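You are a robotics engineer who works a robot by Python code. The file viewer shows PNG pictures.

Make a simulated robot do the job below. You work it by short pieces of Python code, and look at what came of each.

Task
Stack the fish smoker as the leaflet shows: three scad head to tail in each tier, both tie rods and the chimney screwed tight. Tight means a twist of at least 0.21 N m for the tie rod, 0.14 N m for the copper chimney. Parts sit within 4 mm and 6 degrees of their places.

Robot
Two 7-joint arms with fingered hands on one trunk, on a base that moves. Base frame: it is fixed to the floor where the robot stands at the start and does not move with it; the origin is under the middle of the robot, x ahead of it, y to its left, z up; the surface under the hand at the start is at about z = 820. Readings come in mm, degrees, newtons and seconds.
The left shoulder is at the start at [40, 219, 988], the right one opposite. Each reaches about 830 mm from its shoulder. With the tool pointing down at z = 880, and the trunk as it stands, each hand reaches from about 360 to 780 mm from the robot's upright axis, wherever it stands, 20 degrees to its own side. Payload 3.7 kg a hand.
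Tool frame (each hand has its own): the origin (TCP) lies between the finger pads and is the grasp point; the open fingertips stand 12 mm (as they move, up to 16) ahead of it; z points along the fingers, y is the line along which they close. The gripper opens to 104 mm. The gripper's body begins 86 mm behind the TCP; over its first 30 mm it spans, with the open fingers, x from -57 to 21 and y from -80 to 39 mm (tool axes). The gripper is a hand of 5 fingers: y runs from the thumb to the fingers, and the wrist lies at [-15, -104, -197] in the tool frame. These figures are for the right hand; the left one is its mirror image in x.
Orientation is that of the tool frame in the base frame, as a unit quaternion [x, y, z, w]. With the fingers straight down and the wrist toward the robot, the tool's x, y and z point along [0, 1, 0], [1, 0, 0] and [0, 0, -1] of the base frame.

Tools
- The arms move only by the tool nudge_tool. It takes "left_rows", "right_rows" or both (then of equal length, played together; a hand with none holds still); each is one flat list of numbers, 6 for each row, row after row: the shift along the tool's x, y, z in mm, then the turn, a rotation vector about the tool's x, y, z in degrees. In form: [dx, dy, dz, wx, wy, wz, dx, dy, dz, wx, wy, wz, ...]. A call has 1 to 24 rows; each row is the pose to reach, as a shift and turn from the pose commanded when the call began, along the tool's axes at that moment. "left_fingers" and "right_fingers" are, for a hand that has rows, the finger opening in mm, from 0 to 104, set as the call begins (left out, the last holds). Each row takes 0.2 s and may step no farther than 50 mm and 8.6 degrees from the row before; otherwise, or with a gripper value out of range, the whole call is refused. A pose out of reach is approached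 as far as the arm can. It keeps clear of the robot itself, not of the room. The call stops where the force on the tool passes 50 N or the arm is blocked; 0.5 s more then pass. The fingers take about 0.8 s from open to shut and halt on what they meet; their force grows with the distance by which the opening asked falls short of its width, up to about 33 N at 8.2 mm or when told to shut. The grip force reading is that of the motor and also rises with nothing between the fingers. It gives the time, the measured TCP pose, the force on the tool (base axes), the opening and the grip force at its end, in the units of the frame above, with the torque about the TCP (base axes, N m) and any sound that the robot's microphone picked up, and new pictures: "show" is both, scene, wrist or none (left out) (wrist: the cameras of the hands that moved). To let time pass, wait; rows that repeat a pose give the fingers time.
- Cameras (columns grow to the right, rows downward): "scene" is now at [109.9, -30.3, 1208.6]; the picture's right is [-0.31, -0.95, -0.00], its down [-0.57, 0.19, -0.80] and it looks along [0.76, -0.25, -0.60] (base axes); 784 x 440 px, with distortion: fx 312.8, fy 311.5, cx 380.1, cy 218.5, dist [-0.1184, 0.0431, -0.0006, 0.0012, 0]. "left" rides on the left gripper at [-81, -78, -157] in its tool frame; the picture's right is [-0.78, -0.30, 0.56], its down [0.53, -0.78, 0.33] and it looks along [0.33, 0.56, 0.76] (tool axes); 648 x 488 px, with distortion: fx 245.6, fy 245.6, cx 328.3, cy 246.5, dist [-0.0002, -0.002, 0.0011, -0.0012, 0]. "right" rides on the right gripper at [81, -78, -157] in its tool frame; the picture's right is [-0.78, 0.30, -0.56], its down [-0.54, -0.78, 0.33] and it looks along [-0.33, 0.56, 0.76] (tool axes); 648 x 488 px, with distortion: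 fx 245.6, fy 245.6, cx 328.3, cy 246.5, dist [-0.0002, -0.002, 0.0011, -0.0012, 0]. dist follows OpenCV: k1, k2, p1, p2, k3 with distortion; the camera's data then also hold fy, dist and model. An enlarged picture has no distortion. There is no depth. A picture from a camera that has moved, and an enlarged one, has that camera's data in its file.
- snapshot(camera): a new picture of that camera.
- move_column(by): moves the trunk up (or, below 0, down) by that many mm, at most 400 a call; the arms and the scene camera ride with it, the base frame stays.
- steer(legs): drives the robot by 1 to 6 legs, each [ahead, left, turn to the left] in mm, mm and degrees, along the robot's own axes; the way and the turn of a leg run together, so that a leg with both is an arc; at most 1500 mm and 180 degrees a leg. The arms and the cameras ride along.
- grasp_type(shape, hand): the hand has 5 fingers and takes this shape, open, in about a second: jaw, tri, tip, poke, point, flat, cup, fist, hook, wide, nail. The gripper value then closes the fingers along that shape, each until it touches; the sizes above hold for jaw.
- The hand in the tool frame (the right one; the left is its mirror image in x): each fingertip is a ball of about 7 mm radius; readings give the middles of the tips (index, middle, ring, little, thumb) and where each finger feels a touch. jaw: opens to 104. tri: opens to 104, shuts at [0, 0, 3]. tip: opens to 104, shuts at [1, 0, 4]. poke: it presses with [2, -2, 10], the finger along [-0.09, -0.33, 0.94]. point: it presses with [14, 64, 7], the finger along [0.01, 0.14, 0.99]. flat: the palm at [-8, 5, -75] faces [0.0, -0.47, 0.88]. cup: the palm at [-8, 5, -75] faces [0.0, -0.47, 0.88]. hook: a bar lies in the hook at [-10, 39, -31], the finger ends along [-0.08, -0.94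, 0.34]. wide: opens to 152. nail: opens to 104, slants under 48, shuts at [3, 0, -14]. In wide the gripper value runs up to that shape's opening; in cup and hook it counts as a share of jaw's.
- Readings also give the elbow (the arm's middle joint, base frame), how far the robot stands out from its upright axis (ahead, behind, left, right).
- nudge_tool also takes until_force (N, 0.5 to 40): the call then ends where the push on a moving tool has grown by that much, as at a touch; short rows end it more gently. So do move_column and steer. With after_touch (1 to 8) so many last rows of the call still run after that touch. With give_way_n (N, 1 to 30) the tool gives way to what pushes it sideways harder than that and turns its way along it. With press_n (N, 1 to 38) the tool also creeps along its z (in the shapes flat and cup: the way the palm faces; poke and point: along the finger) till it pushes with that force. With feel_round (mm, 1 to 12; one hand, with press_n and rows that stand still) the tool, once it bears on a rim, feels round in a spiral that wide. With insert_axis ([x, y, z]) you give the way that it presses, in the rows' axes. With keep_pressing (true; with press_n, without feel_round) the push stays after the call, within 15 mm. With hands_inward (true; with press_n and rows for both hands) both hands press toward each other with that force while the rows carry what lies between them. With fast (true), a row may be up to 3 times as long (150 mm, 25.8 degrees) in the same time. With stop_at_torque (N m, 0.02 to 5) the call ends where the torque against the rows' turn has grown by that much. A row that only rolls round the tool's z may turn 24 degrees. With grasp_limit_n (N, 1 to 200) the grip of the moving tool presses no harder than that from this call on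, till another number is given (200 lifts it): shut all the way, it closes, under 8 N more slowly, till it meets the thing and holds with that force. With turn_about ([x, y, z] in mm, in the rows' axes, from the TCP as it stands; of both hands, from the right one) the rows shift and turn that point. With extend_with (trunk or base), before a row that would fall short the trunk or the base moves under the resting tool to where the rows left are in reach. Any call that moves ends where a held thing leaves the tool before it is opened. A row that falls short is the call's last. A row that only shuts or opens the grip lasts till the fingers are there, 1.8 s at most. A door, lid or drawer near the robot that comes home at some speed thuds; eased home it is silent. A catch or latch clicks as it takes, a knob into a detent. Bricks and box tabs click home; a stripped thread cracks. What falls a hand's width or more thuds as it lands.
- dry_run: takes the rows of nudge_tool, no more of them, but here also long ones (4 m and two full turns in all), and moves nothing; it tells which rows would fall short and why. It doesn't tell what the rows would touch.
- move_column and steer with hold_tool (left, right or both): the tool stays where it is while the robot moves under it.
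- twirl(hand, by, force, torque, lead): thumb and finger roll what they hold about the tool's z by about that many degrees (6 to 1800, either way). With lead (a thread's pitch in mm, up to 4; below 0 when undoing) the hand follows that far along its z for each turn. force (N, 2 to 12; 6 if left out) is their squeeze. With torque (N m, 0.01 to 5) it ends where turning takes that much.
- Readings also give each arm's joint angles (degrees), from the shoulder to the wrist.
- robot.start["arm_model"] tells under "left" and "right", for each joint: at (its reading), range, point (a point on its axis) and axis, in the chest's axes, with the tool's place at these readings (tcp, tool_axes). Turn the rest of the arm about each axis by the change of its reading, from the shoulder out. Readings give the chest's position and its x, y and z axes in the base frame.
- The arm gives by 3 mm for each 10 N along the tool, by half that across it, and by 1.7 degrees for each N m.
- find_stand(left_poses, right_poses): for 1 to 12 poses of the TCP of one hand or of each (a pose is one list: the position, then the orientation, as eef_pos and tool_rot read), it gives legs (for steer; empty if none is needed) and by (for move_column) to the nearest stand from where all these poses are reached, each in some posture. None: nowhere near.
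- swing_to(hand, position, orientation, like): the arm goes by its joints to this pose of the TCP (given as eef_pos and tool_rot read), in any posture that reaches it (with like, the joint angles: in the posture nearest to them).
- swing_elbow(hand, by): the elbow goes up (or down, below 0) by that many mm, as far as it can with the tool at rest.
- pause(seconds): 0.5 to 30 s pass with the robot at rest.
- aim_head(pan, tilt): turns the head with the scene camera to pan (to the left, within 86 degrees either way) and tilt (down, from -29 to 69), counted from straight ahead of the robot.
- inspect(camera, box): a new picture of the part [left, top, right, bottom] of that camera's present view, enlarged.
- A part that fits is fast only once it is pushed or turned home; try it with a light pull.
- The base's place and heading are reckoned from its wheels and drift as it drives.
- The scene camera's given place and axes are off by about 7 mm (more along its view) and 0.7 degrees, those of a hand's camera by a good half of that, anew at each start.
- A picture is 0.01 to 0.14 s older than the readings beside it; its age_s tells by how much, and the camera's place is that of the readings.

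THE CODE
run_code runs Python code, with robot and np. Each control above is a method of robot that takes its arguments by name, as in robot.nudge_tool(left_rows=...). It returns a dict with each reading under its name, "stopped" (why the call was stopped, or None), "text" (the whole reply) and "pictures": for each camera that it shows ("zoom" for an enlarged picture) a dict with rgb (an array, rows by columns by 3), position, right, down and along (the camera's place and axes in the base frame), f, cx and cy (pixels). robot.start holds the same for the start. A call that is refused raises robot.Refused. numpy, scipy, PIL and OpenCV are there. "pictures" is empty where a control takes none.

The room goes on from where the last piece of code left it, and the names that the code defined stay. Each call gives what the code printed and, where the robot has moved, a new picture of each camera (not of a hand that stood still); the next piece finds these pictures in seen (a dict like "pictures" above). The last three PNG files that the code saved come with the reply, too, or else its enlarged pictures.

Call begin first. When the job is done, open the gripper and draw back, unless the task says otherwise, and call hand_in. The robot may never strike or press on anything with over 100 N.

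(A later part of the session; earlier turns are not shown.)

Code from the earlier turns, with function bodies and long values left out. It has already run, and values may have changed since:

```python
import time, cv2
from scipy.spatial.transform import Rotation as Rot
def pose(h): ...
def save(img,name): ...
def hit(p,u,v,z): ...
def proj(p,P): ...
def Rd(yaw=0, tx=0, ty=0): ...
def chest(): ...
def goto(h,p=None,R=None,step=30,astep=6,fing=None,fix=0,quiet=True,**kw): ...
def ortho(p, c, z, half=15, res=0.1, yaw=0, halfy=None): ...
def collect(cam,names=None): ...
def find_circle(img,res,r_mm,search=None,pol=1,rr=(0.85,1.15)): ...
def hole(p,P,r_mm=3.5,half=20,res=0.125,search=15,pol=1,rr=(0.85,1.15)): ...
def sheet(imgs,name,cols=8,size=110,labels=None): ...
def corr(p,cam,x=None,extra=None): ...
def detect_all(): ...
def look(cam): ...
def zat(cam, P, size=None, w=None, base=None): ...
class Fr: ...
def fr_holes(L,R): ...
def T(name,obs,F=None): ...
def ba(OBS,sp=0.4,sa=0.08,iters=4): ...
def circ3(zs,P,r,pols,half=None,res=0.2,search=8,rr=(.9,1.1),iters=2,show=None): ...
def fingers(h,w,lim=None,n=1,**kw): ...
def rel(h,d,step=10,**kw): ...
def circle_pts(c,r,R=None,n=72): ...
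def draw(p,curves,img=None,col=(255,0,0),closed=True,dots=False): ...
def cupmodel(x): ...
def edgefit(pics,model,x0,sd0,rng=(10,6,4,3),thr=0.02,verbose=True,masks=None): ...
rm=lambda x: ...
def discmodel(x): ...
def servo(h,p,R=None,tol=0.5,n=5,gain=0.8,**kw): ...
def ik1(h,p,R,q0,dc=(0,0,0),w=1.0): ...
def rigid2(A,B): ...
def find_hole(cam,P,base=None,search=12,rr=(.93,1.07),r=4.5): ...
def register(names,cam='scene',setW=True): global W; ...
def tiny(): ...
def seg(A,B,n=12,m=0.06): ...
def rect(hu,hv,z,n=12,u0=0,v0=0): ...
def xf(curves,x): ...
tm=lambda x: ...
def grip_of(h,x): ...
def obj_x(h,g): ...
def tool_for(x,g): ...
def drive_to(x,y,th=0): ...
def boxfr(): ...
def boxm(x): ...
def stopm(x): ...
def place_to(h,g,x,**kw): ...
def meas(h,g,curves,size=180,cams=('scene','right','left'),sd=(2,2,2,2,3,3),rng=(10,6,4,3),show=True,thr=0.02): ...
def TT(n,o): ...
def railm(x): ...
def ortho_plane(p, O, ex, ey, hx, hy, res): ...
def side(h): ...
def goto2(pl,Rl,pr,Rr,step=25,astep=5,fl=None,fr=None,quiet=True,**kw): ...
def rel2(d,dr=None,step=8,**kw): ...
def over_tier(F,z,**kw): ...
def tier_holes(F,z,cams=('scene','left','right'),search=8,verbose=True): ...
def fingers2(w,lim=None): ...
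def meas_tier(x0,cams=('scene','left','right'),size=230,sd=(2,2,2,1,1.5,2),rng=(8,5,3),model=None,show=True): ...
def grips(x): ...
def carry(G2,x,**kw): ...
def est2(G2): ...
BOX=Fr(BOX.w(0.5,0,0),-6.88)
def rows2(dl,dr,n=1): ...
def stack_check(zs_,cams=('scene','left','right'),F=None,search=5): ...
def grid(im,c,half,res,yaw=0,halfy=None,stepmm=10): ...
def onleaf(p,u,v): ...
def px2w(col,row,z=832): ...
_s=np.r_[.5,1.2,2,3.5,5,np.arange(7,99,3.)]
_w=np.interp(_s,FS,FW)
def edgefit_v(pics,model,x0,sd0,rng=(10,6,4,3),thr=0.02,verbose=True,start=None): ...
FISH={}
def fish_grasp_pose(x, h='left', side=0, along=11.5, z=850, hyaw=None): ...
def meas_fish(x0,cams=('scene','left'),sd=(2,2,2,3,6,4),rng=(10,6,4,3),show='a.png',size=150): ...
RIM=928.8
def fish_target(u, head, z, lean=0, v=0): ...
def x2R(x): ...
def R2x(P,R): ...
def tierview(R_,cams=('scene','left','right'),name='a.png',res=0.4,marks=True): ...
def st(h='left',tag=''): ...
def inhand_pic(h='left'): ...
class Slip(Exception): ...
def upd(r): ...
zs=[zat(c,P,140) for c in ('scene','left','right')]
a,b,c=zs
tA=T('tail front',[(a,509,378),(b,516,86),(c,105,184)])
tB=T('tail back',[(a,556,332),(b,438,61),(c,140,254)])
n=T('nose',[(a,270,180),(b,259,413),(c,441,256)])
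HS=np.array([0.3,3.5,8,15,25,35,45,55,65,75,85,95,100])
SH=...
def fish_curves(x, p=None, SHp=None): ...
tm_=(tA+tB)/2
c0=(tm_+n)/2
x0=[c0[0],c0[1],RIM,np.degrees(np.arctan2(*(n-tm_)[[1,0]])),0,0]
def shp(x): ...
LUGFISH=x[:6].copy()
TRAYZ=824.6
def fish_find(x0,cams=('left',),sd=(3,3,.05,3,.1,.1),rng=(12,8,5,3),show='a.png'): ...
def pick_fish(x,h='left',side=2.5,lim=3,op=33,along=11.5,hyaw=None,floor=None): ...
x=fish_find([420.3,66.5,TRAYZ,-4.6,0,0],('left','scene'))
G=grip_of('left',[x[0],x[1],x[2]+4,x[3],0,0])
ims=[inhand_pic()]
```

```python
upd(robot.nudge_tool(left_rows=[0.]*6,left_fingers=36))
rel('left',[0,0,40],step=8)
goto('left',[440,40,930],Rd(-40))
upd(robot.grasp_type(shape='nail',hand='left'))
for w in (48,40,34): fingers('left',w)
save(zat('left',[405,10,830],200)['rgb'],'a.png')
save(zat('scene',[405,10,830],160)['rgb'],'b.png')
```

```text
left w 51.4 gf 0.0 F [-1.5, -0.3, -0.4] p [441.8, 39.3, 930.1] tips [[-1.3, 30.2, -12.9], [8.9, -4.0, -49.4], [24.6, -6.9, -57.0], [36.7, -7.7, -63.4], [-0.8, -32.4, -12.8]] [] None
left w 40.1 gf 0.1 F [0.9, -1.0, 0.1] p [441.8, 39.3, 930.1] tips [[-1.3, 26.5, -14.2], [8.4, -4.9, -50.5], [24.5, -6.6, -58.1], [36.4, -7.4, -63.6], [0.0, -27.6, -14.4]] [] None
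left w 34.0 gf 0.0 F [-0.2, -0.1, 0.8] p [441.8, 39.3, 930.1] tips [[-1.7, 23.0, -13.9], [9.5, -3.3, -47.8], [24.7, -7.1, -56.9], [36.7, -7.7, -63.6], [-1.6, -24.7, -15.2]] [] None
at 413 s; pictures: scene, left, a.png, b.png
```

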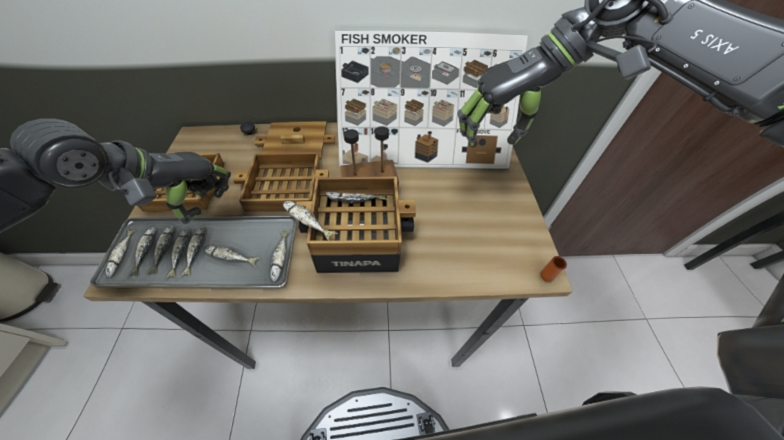

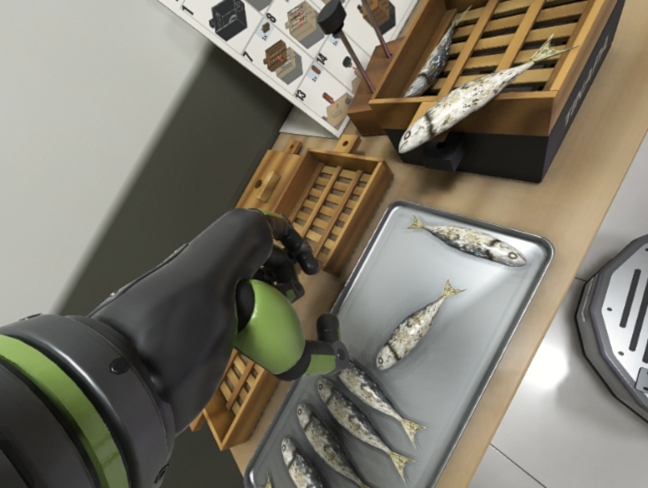

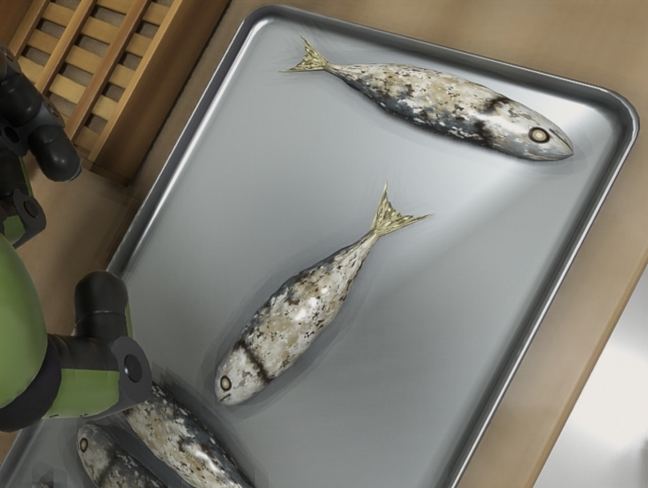

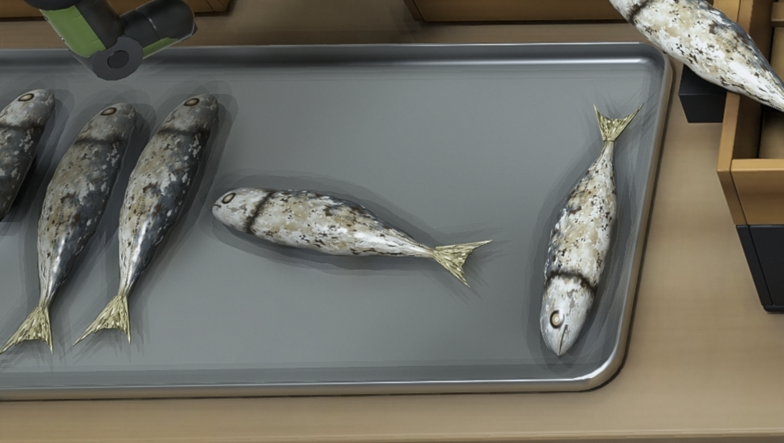

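```python
def fish_from(z,nose,tail,zf=TRAYZ):
    a,b=hit(z,*nose,zf+3),hit(z,*tail,zf+2.3); c=(a+b)/2; return np.array([c[0],c[1],zf,np.degrees(np.arctan2(*(a-b)[[1,0]])),0,0])
z=zat('left',[405,10,830],200); x0=fish_from(z,(222,402),(408,198)); print(x0)
x=fish_find(x0,('left','scene'),rng=(8,5,3)); FISH[6]=x
c,R=fish_grasp_pose(x,side=0,z=870,hyaw=-20)
goto('left',c,R,step=15,fing=36)
servo('left',[c[0],c[1],838],R,tol=0.8,n=4)
r=rel('left',[0,0,-25],step=2.5,until_force=2.5); st('left','down')
upd(robot.nudge_tool(left_rows=[0.]*6*4,press_n=3)); st('left','press')
ims=[inhand_pic()]
upd(robot.nudge_tool(left_rows=[0.]*6*5,left_fingers=0,grasp_limit_n=5,press_n=3)); st('left','closed')
ims.append(inhand_pic())
rel('left',[0,0,12],step=4); st('left','lift')
ims.append(inhand_pic()); save(np.hstack(ims),'b.png')
p,R=pose('left'); save(zat('scene',p+[0,0,12],100)['rgb'],'c.png')
```

```text
[401.12  34.84 824.6   69.89   0.     0.  ]
fit [402.17  35.16 824.6   69.06   0.     0.  ] inl 127/192
left servo n=1 err [ 0.02 -0.5   0.2 ] ang 0.18
STOP stopped in row 12 (left hand): the force on the tool changed by as much as was asked; the commanded pose now lies on the row's line, as far along as the tool got
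down t=419.1 p [406.8, 45.2, 817.7] w 36.0 gf 0.2 F [-0.9, -0.3, 2.0] tips [[-1.8, 23.8, -13.7], [9.5, -3.3, -47.8], [-0.8, -25.8, -14.7]] touch [[-5.3, 21.1, -6.9], None, None] stopped in row 12 (left hand): the force on the tool changed by as much as was asked; the commanded pose now lies on the row's line, as far along as the tool got
press t=420.1 p [406.7, 45.3, 817.8] w 36.3 gf 0.0 F [-0.85, 0.24, 2.26] tips [[-1.4, 24.7, -13.3], [9.5, -3.3, -47.8], [-1.6, -25.5, -15.2]] touch [[-5.3, 20.4, -7.6], None, None] 
closed t=422.2 p [406.4, 45.5, 817.0] w 19.4 gf 4.6 F [-0.29, 0.25, 2.68] tips [[-3.1, 15.8, -14.7], [8.6, -3.9, -56.7], [-2.3, -17.9, -14.6]] touch [[-2.7, 13.0, -12.2], None, [-1.2, -12.5, -14.8]] 
left at [407.1  46.7 825.9] err [ 0.7  1.2 -3.1] ang 0.16 q [56.6, 67.5, -77.9, 116.4, 47.3, -47.7, 39.4] F [-0.2, 0.4, -0.7]
lift t=423.7 p [407.1, 46.7, 825.9] w 18.7 gf 5.4 F [-0.2, 0.4, -0.7] tips [[-3.0, 17.0, -13.8], [8.6, -3.9, -56.7], [-2.7, -18.0, -15.4]] touch [[-2.0, 11.6, -11.0], None, [-2.4, -11.6, -14.6]]
at 424 s; pictures: scene, left, a.png, b.png, c.png
```

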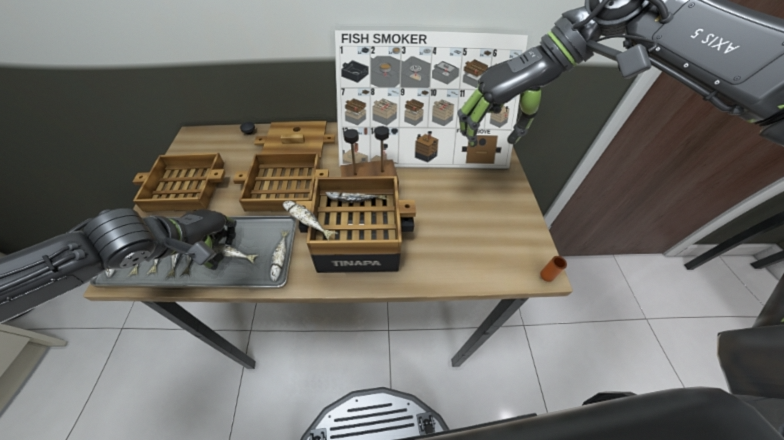

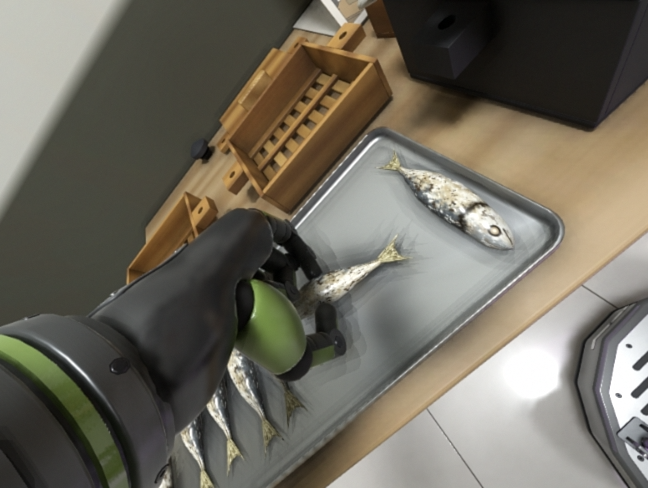

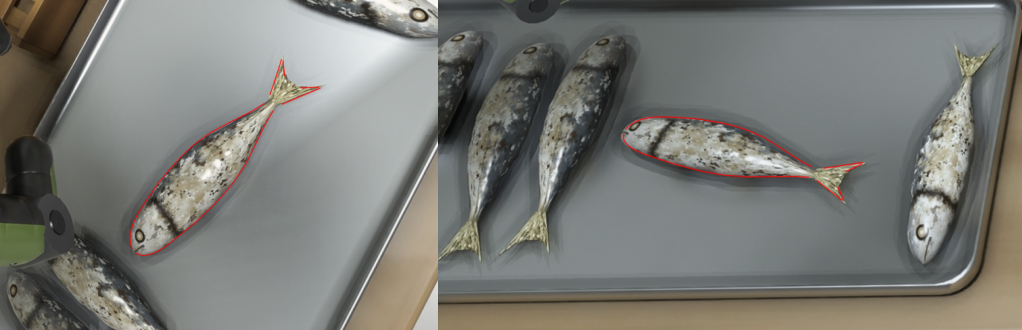

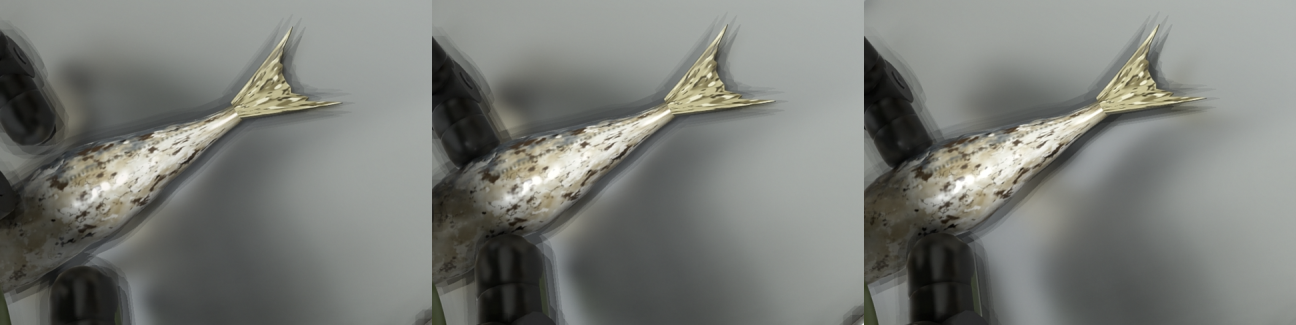

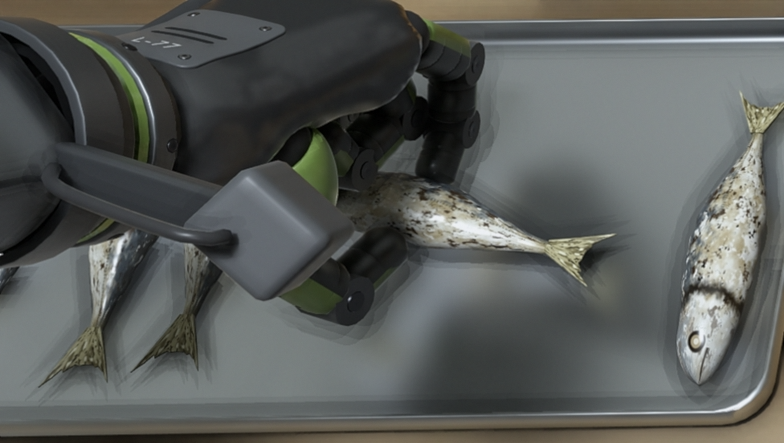

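```python
p,R=pose('left'); G=grip_of('left',[x[0]+.5,x[1]+1.2,TRAYZ+8.5,x[3],0,0])
ims=[inhand_pic()]
try:
    place_to('left',G,[405,18,TRAYZ+9,70,0,0],step=5); st()
    for yaw,ast in ((-7,5),(83,5),(-7,6),(83,6),(-7,8),(83,8)):
        place_to('left',G,[405,18,TRAYZ+9,yaw,0,0],step=20,astep=ast); st('left',str(yaw))
        if yaw==83 and ast>5: ims.append(inhand_pic())
except Slip as e: print('SLIP',e); st(); ims.append(inhand_pic())
save(np.hstack(ims),'b.png')
```

```text
t=425.1 p [408.9, 27.0, 827.9] w 18.7 gf 4.4 F [-0.4, -0.7, -0.5] tips [[-3.0, 17.0, -13.8], [8.6, -3.9, -56.7], [-2.7, -18.0, -15.4]] touch [[-2.6, 11.7, -11.2], None, [-1.6, -11.6, -15.7]] 
-7 t=429.2 p [416.4, 15.0, 825.5] w 18.6 gf 5.0 F [0.5, -0.6, 0.0] tips [[-2.8, 16.2, -12.5], [8.6, -3.9, -56.7], [-2.6, -17.8, -14.0]] touch [[-2.2, 11.0, -11.7], None, [-2.2, -12.5, -13.6]] 
83 t=433.7 p [406.6, 30.7, 828.0] w 18.1 gf 5.2 F [0.6, 0.4, -0.5] tips [[-2.8, 16.2, -12.5], [8.6, -3.9, -56.7], [-2.6, -17.8, -14.0]] touch [[-2.5, 10.9, -12.0], None, [-2.3, -12.3, -13.2]] 
-7 t=437.7 p [415.2, 15.6, 824.8] w 18.0 gf 5.2 F [-0.7, -0.2, -0.3] tips [[-2.8, 16.2, -12.5], [8.6, -3.9, -56.7], [-2.6, -17.8, -14.0]] touch [[-1.8, 10.9, -12.6], None, [-2.6, -12.6, -12.7]] 
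83 t=441.7 p [407.0, 29.4, 825.7] w 18.2 gf 5.1 F [-1.5, 1.0, -0.1] tips [[-2.8, 16.2, -12.5], [8.6, -3.9, -56.7], [-3.2, -17.8, -15.4]] touch [[-2.5, 11.7, -11.2], None, [-2.1, -12.5, -14.5]] 
-7 t=444.9 p [415.8, 15.6, 828.1] w 18.2 gf 5.1 F [-1.3, -0.6, 0.0] tips [[-2.8, 16.2, -12.5], [8.6, -3.9, -56.7], [-3.2, -17.8, -15.4]] touch [[-1.9, 10.9, -12.6], None, [-1.9, -12.6, -13.9]] 
83 t=447.9 p [406.5, 29.7, 825.3] w 17.4 gf 5.0 F [-0.9, -0.5, -0.3] tips [[-4.7, 15.6, -13.6], [8.6, -3.9, -56.7], [-3.1, -18.0, -14.1]] touch [[-2.1, 10.0, -10.9], None, [-0.7, -11.7, -9.4]]
at 448 s; pictures: scene, left, b.png
```

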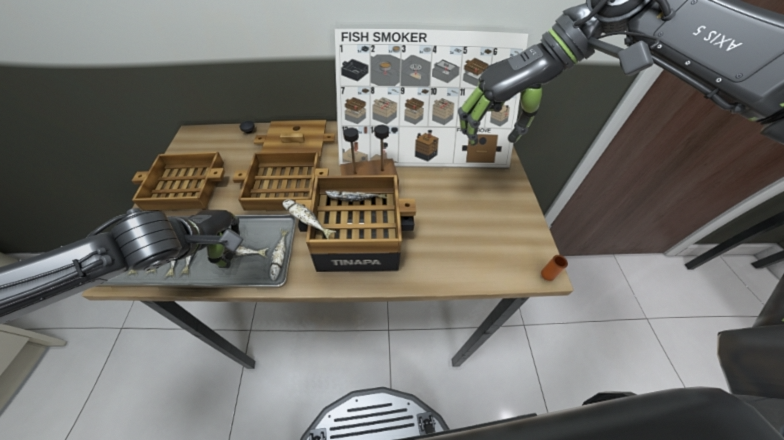

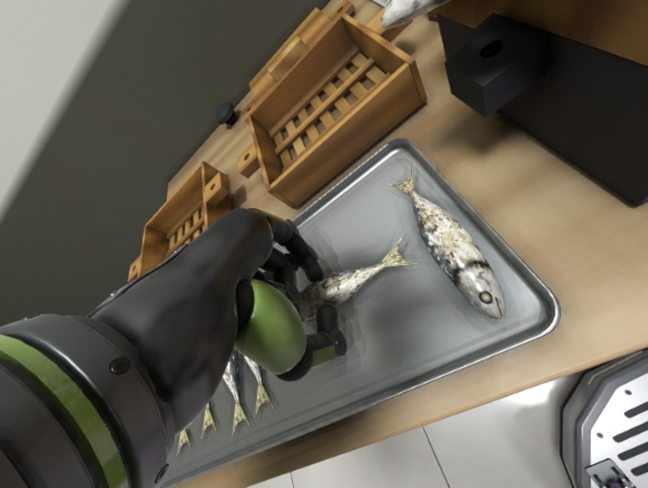

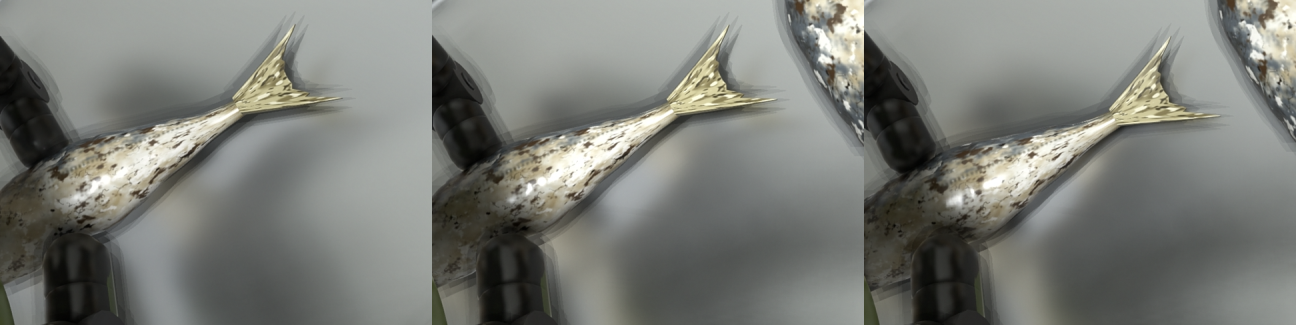

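```python
r=rel('left',[0,0,-12],step=2,until_force=2); st()
upd(robot.nudge_tool(left_rows=[0.]*6,left_fingers=38))
rel('left',[0,0,50],step=10)
goto('left',[400,20,990],Rd(-25))
upd(robot.grasp_type(shape='tri',hand='left')); fingers('left',36)
goto('left',[420,-70,1000],Rd(-45.4))
upd(robot.pause(seconds=0.5))
x,zs=meas_fish(LUGFISH,('scene','left','right'),sd=(2,2,.5,2,1,1),rng=(6,4,3)); LUGFISH=x; print(BOX.l(x[:3]))
c,R=fish_grasp_pose(x,side=0,z=958,hyaw=-45); R=R*Rot.from_rotvec([-4,0,0],degrees=True)
goto('left',c,R,step=12)
servo('left',[c[0],c[1],954],R,tol=0.8,n=4)
save(zat('left',c+[0,0,-25],130)['rgb'],'b.png')
```

```text
STOP stopped in row 6 (left hand): the force on the tool changed by as much as was asked; the commanded pose now lies on the row's line, as far along as the tool got
 t=449.6 p [407.0, 29.4, 821.9] w 17.4 gf 4.6 F [0.0, 0.0, 1.0] tips [[-4.7, 15.6, -13.6], [8.6, -3.9, -56.7], [-3.1, -18.0, -14.1]] touch [[-1.7, 10.5, -11.3], None, [-0.6, -11.1, -8.1]] stopped in row 6 (left hand): the force on the tool changed by as much as was asked; the commanded pose now lies on the row's line, as far along as the tool got
left w 36.7 gf 0.1 F [0.7, -0.3, -0.5] p [400.9, 21.3, 989.5] tips [[-9.7, 25.5, 4.1], [8.2, 25.3, 4.6], [24.8, -6.7, -55.9], [36.7, -7.6, -62.2], [0.4, -26.3, 3.2]] [] None
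fit [ 392.36 -136.17  927.05   44.43    1.24   -0.88] inl 165/288
[-25.92  80.96 927.05]
left servo n=3 err [-0.27 -0.18 -0.2 ] ang 0.46
at 465 s; pictures: scene, left, a.png, b.png
```

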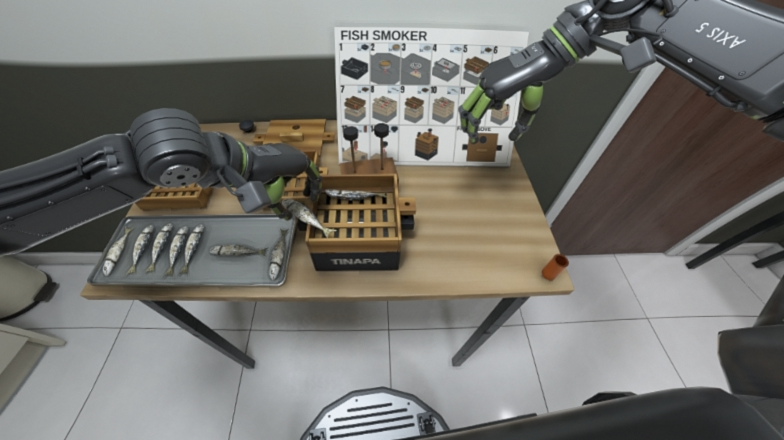

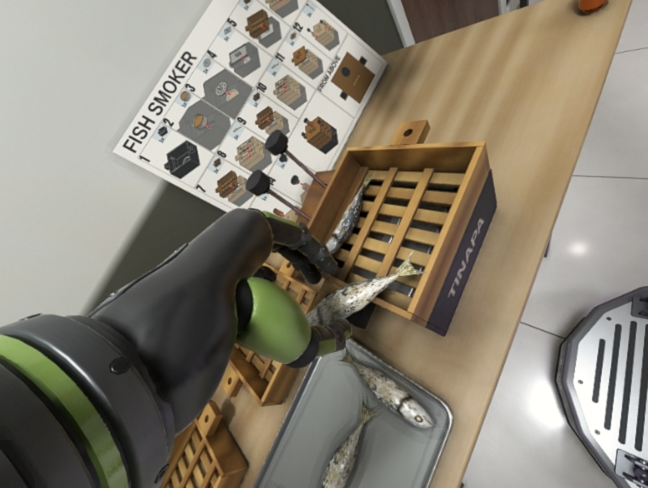

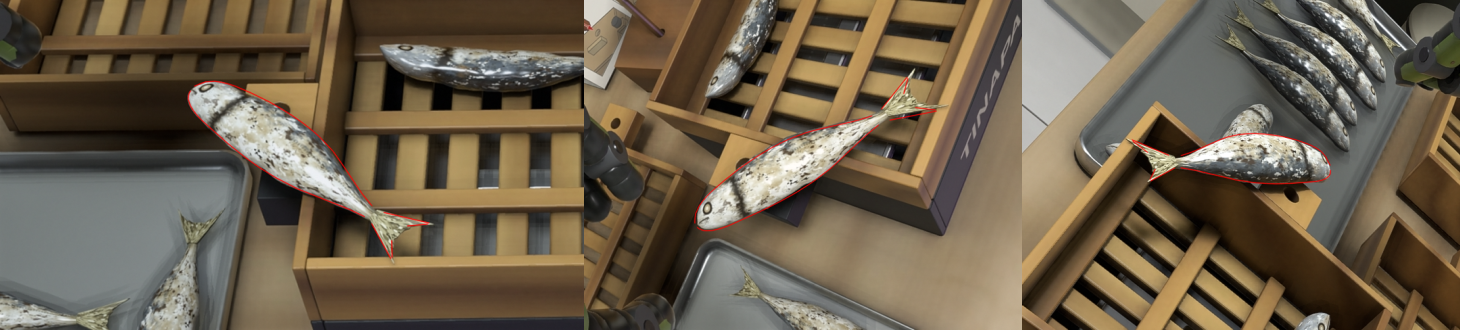

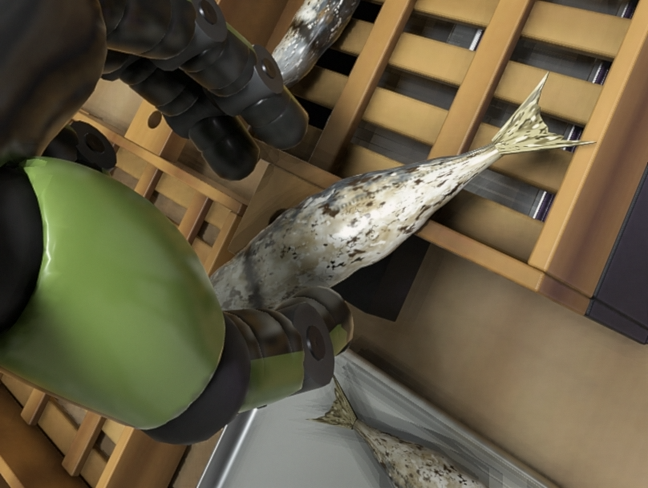

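```python
r=rel('left',[0,0,-20],step=2,until_force=2); st('left','down')
upd(robot.nudge_tool(left_rows=[0.]*6*2,left_fingers=0,grasp_limit_n=4)); st('left','closed')
rel('left',[0,0,8],step=2.5); st('left','lift')
p,R=pose('left'); x0=LUGFISH.copy(); x0[2]+=7
x,zs=meas_fish(x0,('scene','left','right'),sd=(2,2,2,3,4,3),rng=(8,5,3)); G=grip_of('left',x); print(G[0])
```

```text
STOP stopped in row 12 (left hand): the force on the tool changed by as much as was asked; the commanded pose now lies on the row's line, as far along as the tool got
down t=467.4 p [400.9, -128.2, 936.4] w 36.8 gf 0.0 F [0.4, -0.9, 1.1] tips [[-9.7, 25.5, 4.1], [8.2, 25.3, 4.6], [0.4, -26.3, 3.2]] touch [None, [13.0, 24.1, 11.8], None] stopped in row 12 (left hand): the force on the tool changed by as much as was asked; the commanded pose now lies on the row's line, as far along as the tool got
closed t=469.1 p [399.0, -128.6, 936.5] w 20.1 gf 4.3 F [0.44, -0.64, 1.83] tips [[-8.0, 15.7, 3.8], [8.3, 15.7, 4.2], [-0.4, -19.5, 2.8]] touch [[-6.8, 14.0, 7.8], [8.0, 11.1, 5.8], [-0.1, -12.8, 1.4]] 
left at [ 401.9 -129.3  945.2] err [ 2.9 -0.7  0.7] ang 0.11 q [75.9, 47.4, -77.4, 121.0, 62.7, -60.0, 30.7] F [0.5, 0.4, -0.4]
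lift t=470.6 p [401.9, -129.3, 945.2] w 20.1 gf 4.2 F [0.5, 0.4, -0.4] tips [[-8.0, 15.7, 3.8], [8.3, 15.7, 4.2], [-0.4, -19.5, 2.8]] touch [[-7.9, 10.9, 4.8], [7.5, 10.4, 5.1], [-0.2, -13.7, 2.0]] 
fit [ 392.63 -136.28  935.65   45.49    2.85   -1.46] inl 152/288
[-11.54  -2.24   9.36]
at 471 s; pictures: scene, left, a.png
```

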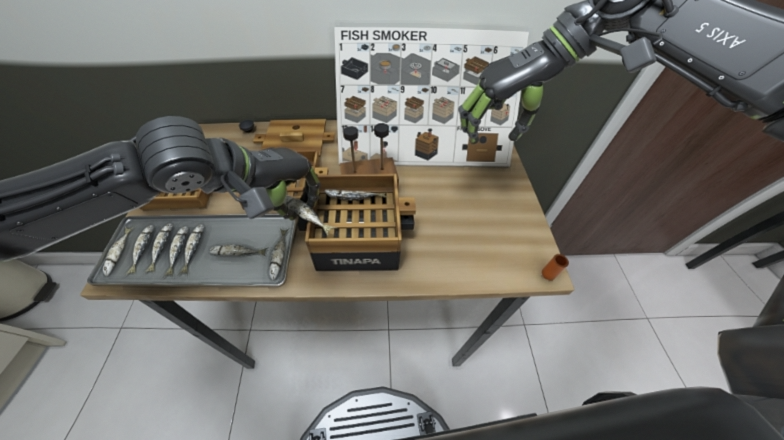

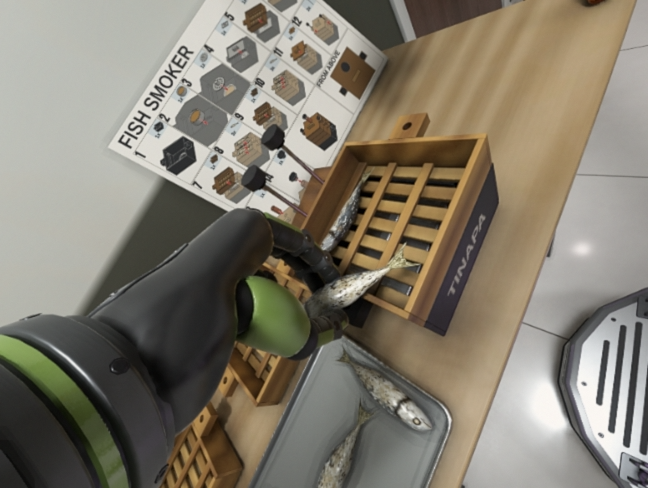

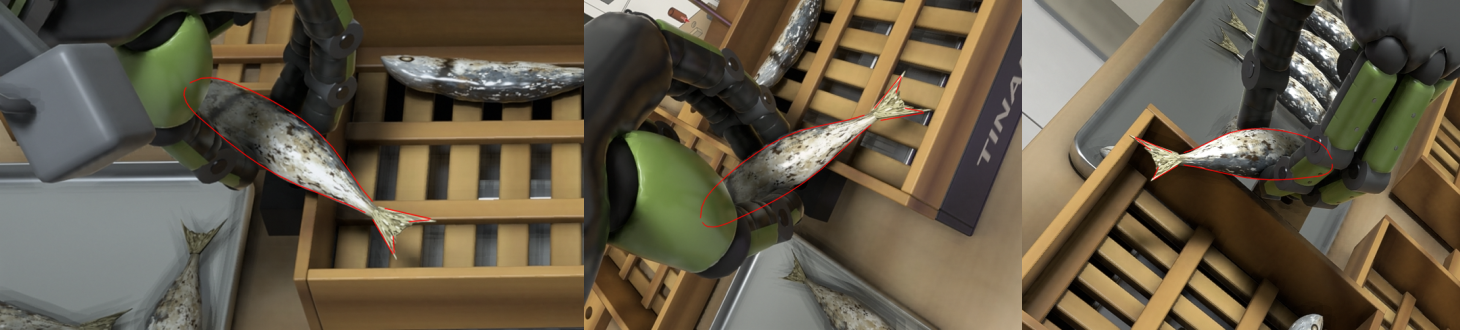

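```python
SL=RIM-36.5
def hand_pose_for(G,u,v,z,head,lean,h='left',flip=False):
    # hand square to the box, leaning; fish origin at (u,v,z), fish axis along the lane
    R=Rot.from_euler('z',BOX.yaw,degrees=True)*Rot.from_euler('y',lean,degrees=True)*Rd(180 if flip else 0)
    ax=(R*G[1]).apply([1,0,0]); e=np.degrees(np.arctan2(ax[1],ax[0]))-(BOX.yaw+90*head); e=(e+180)%360-180
    R=Rot.from_euler('z',-e,degrees=True)*R
    return BOX.w(u,v,z)-R.apply(G[0]),R
xx=x.copy(); xx[:3]=BOX.w(-12,0,x[2]+2); place_to('left',G,xx,step=10); st()
xx[2]=SL+14; place_to('left',G,xx,step=6); st()
p,R=hand_pose_for(G,-15,0,SL+14,1,0); goto('left',p,R,step=5,astep=4); st()
p,R=hand_pose_for(G,-32,0,SL+18,1,20); goto('left',p,R,step=5,astep=4); st()
x,zs=meas_fish(obj_x('left',G),('scene','left','right'),sd=(2,2,1.5,2,2,2),rng=(8,5,3)); print(BOX.l(x[:3]),x[3]-BOX.yaw); print(grip_of('left',x)[0])
```

```text
t=473.3 p [404.9, -210.3, 947.0] w 20.1 gf 4.2 F [0.0, -0.3, -0.3] tips [[-8.0, 15.7, 3.8], [8.3, 15.7, 4.2], [-0.4, -19.5, 2.8]] touch [[-7.9, 10.5, 4.8], [7.9, 9.5, 4.5], [-0.5, -12.6, 1.5]] 
 t=475.1 p [406.7, -211.8, 916.3] w 20.1 gf 4.1 F [-0.3, -0.3, 0.6] tips [[-8.0, 15.7, 3.8], [8.3, 15.7, 4.2], [-0.4, -19.5, 2.8]] touch [[-8.7, 10.9, 5.3], [8.7, 10.5, 5.6], [0.0, -13.4, 1.8]] 
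 t=477.8 p [395.6, -205.9, 915.5] w 20.1 gf 4.3 F [0.6, 0.0, -0.7] tips [[-8.0, 15.7, 3.8], [8.3, 15.7, 4.2], [-0.4, -19.5, 2.8]] touch [[-7.8, 11.1, 4.8], [8.4, 10.6, 4.8], [-0.6, -13.5, 1.8]] 
 t=479.5 p [382.6, -204.7, 917.9] w 20.1 gf 4.4 F [-0.1, -0.7, -0.1] tips [[-8.0, 15.7, 3.8], [8.3, 15.7, 4.2], [-0.4, -19.5, 2.8]] touch [[-7.9, 11.0, 4.6], [7.6, 10.1, 4.4], [0.1, -13.4, 1.9]] 
fit [ 376.89 -214.72  909.57   83.24   27.07   -1.62] inl 148/288
[-31.87   1.13 909.57] 90.1158064006104
[-10.66  -1.28   9.33]
at 480 s; pictures: scene, left, a.png
```

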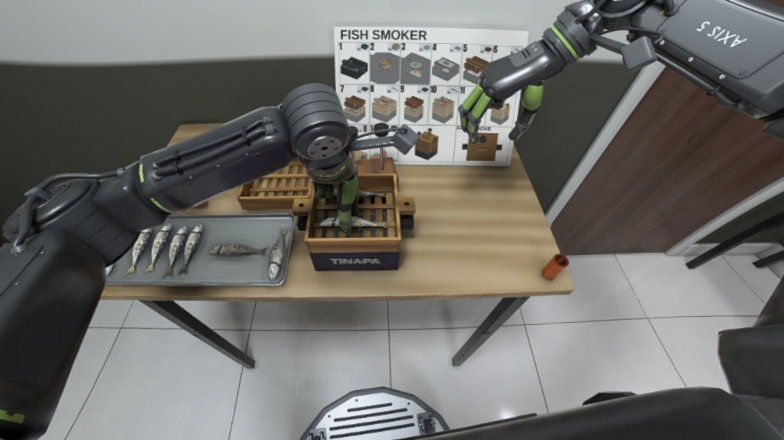

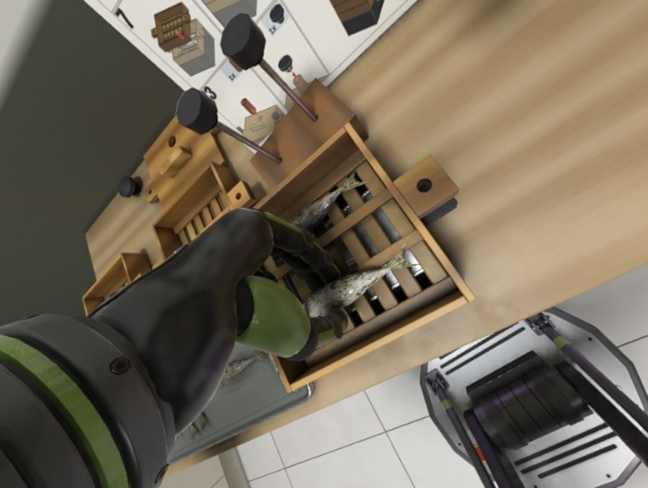

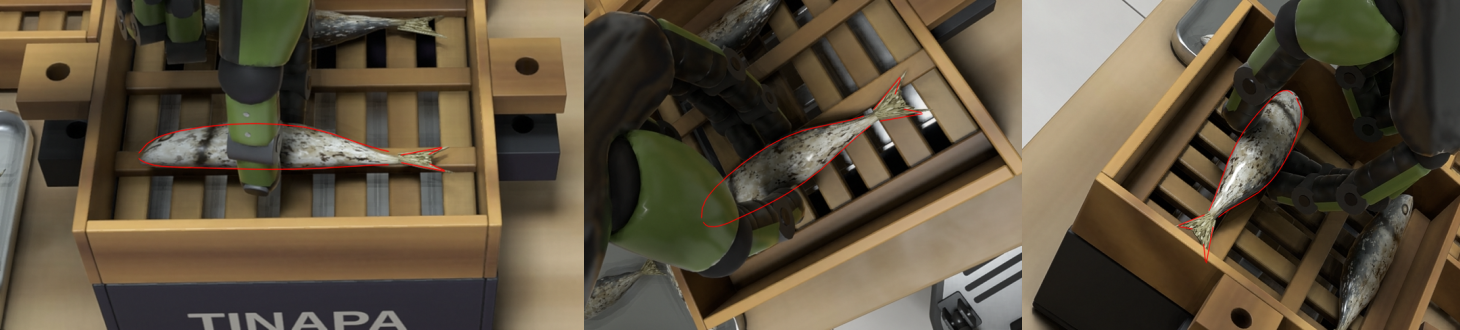

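```python
p,R=pose('left'); d=BOX.w(-42.5,0,x[2]-1)-x[:3]
servo('left',p+d,None,tol=0.8,n=3,until_force=2); st()
r=rel('left',[0,0,-8],step=1.5,until_force=1.8); st('left','down')
x,zs=meas_fish(x+np.r_[pose('left')[0]-p,0,0,0],('scene','left','right'),sd=(2,2,1.5,2,2,2),rng=(6,4,3),show=None); print(BOX.l(x[:3]),x[3]-BOX.yaw)
save(zat('right',BOX.w(-45,10,912),90)['rgb'],'a.png')
```

```text
left servo n=2 err [0.39 0.45 2.2 ] ang 0.00
 t=481.6 p [372.3, -204.1, 919.1] w 20.1 gf 4.4 F [-0.4, 0.4, -0.8] tips [[-8.0, 15.7, 3.8], [8.3, 15.7, 4.2], [-0.4, -19.5, 2.8]] touch [[-8.4, 11.2, 5.2], [8.6, 10.0, 5.0], [-0.5, -13.6, 1.5]] 
STOP stopped in row 8 (left hand): the force on the tool changed by as much as was asked; the commanded pose now lies on the row's line, as far along as the tool got
down t=483.7 p [371.3, -204.7, 912.5] w 20.0 gf 3.7 F [-1.3, -0.9, -0.3] tips [[-8.0, 15.7, 3.8], [8.3, 15.7, 4.2], [-0.4, -19.5, 2.8]] touch [[-6.9, 12.2, 6.9], [8.5, 9.4, 3.9], [-0.1, -13.4, 2.2]] stopped in row 8 (left hand): the force on the tool changed by as much as was asked; the commanded pose now lies on the row's line, as far along as the tool got
fit [ 364.49 -215.34  904.56   83.04   27.26   -2.09] inl 146/288
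[-44.11  -0.97 904.56] 89.91612120478328
at 484 s; pictures: scene, left, a.png
```

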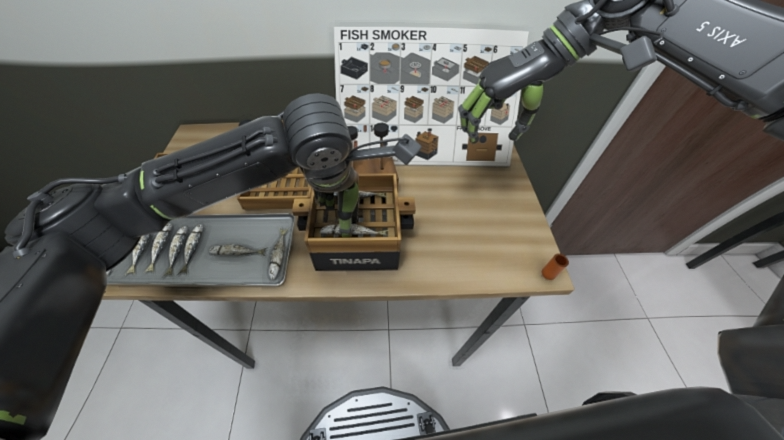

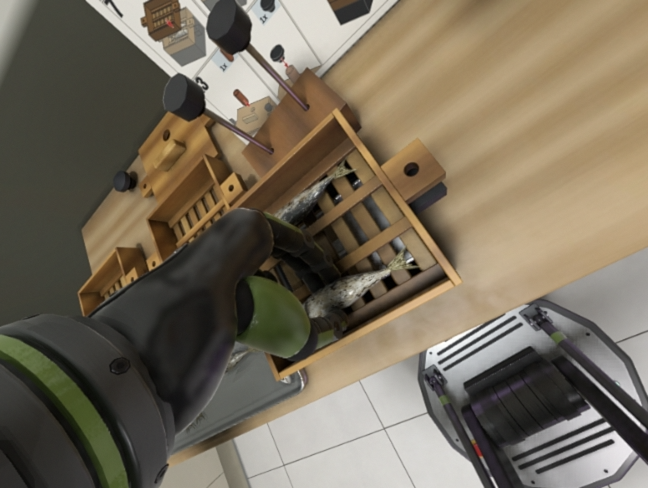

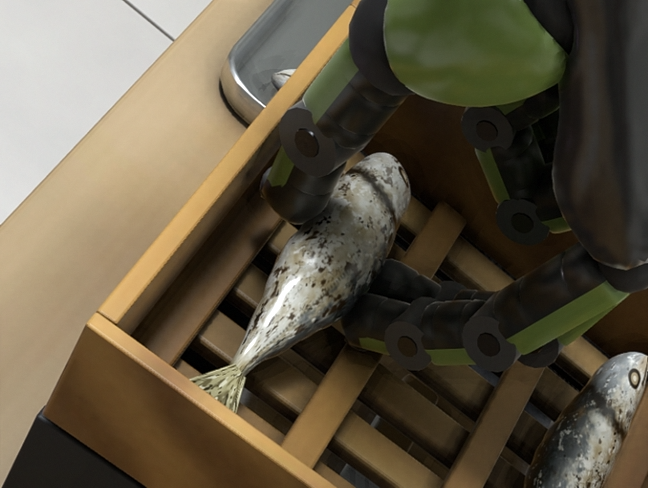

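```python
rel('left',[1,0.7,2],step=2); st()
upd(robot.nudge_tool(left_rows=[0.]*6*3,left_fingers=29)); st('left','open')
p,R=pose('left'); goto('left',p+R.apply([0,0,-25])+[0,0,8],None,step=5); st()
goto('left',[p[0]+10,p[1],RIM+65],Rd(-7),step=12)
goto('left',[470,-130,1010],Rd(-75))
upd(robot.pause(seconds=0.5))
def fish_check(lanes,S_,cams=('scene','left','right'),name='a.png'):
    zs=[zat(c,BOX.w(0,0,S_+8),190 if c!='scene' else 140) for c in cams]; out={}; ims=[z['rgb'].copy() for z in zs]
    for u,head,*o in lanes:
        du,dv,dy=(list(o)+[0,0,0])[:3]
        x=edgefit_v(zs,fish_curves,[*BOX.w(u+du,dv,S_),BOX.yaw+90*head+dy,0,0],[3,3,.7,3,3,1],rng=(12,8,5,3),verbose=False)
        l=BOX.l(x[:3]); print('lane',u,'du %.1f dv %.1f dz %.1f dyaw %.1f roll %.1f pitch %.1f'%(l[0]-u,l[1],l[2]-S_,(x[3]-BOX.yaw-90*head+180)%360-180,x[4],x[5])); out[u]=x
        for z,im in zip(zs,ims): draw(z,fish_curves(x,z),im,closed=False)
    save(np.hstack([cv2.resize(im,None,fx=360/im.shape[0],fy=360/im.shape[0],interpolation=cv2.INTER_AREA)[:,(90 if c=='scene' else 20):(-90 if c=='scene' else -20)] for im,c in zip(ims,cams)]),name)
    return out
fish_check([(-42,1)],SL)
```

```text
t=484.4 p [372.5, -204.2, 913.7] w 19.6 gf 3.5 F [0.9, 0.2, 0.3] tips [[-8.0, 15.7, 3.8], [8.3, 15.7, 4.2], [-0.4, -19.5, 2.8]] touch [[-8.0, 10.0, 4.8], [8.3, 10.3, 5.4], [0.0, -13.1, 2.0]] 
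open t=486.0 p [372.0, -204.3, 914.3] w 28.4 gf 0.0 F [-0.17, 0.02, 0.57] tips [[-8.8, 20.9, 3.7], [7.9, 21.2, 4.1], [-0.1, -22.7, 3.6]] touch [[-3.9, 22.2, 11.9], None, None] 
left at [ 382.  -202.8  946.1] err [1.65 2.56 0.26] ang 0.00 q [76.4, 17.4, -71.7, 104.2, 63.1, -101.6, 71.5] F [0.1, 1.0, -0.1]
 t=488.1 p [382.0, -202.8, 946.1] w 28.8 gf 0.1 F [0.1, 1.0, -0.1] tips [[-9.1, 21.0, 4.0], [7.4, 21.8, 3.9], [-0.1, -22.7, 3.6]] touch None 
lane -42 du -1.9 dv 0.1 dz 0.4 dyaw 0.3 roll 1.3 pitch 0.2
at 494 s; pictures: scene, left, a.png
```

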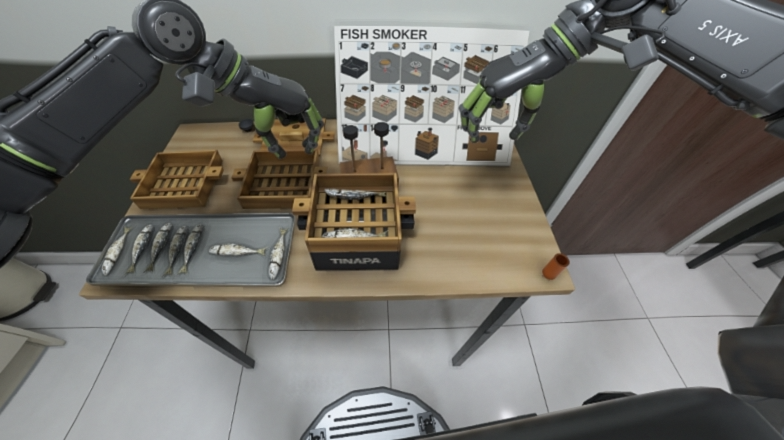

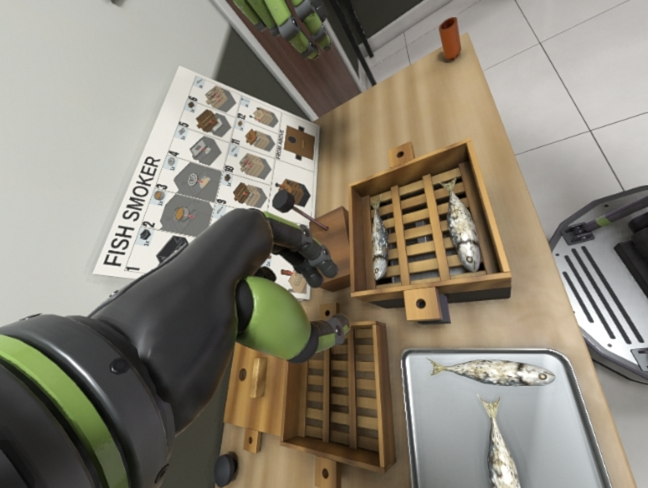

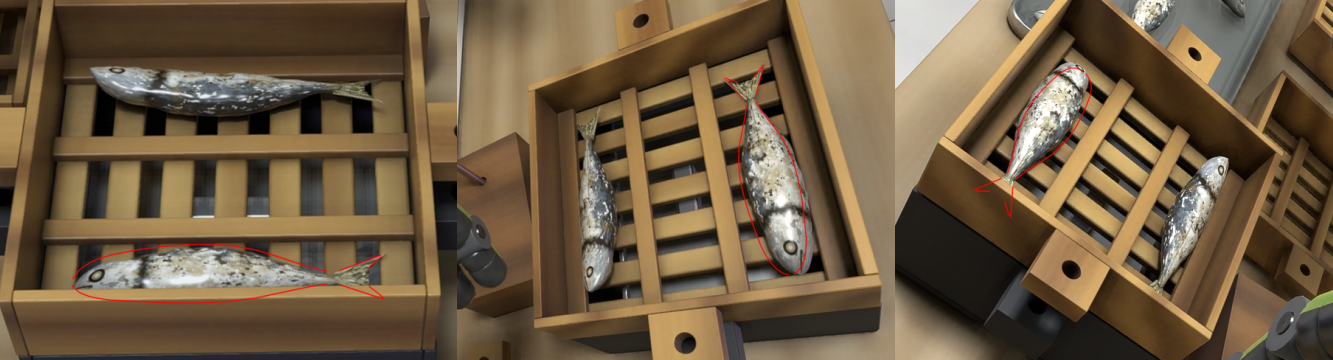

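```python
def top_cam(u,v,z=1175,yaw=-97):
    # put the left camera over box point (u,v)
    R=Rd(yaw); goto('left',BOX.w(u,v,z)-R.apply([-81,-78,-157]),R); upd(robot.pause(seconds=0.5))
def lane_view(S_,cam='left',u0=0,half=76,res=0.2,name='a.png',lanes=((-42,1),(0,-1),(42,1)),fit=None):
    z=zat(cam,BOX.w(u0,0,S_+5),max(150,half*2.1)); im=ortho(z,BOX.w(u0,0,0),S_+4,half,res,BOX.yaw,76)[0].copy()
    for u,head in lanes:
        for C in fish_curves([*BOX.w(u,0,S_),BOX.yaw+90*head,0,0],z):
            P=np.array([BOX.l(hit(z,*uv,S_+4)) for uv in proj(z,C)])
            for a,b,_ in P[::2]: cv2.circle(im,(int((76-b)/res*16),int((half-(a-u0))/res*16)),14,(0,255,0),-1,cv2.LINE_AA,4)
    if name: save(im,name)
    return z,im
top_cam(-10,45)
z,im=lane_view(SL)
print(BOX.l(z['position']))
for n_,sv in (('L',1),('R',-1)):
    X,s,v,ob=find_hole('left',BOX.w(0,sv*91.8,RIM),search=6); print(n_,BOX.l(X),s)
    X,s,v,ob=find_hole('scene',BOX.w(0,sv*91.8,RIM),search=6); print(n_,BOX.l(X),s)
```

```text
[ -17.2    43.52 1177.9 ]
L [  0.35  91.5  928.8 ] 0.996839165687561
L [ -0.1   92.21 928.8 ] 0.9970510005950928
R [  0.59 -91.7  928.8 ] 0.9023178219795227
R [  0.07 -91.11 928.8 ] 0.9966657757759094
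at 496 s; pictures: scene, left, a.png
```

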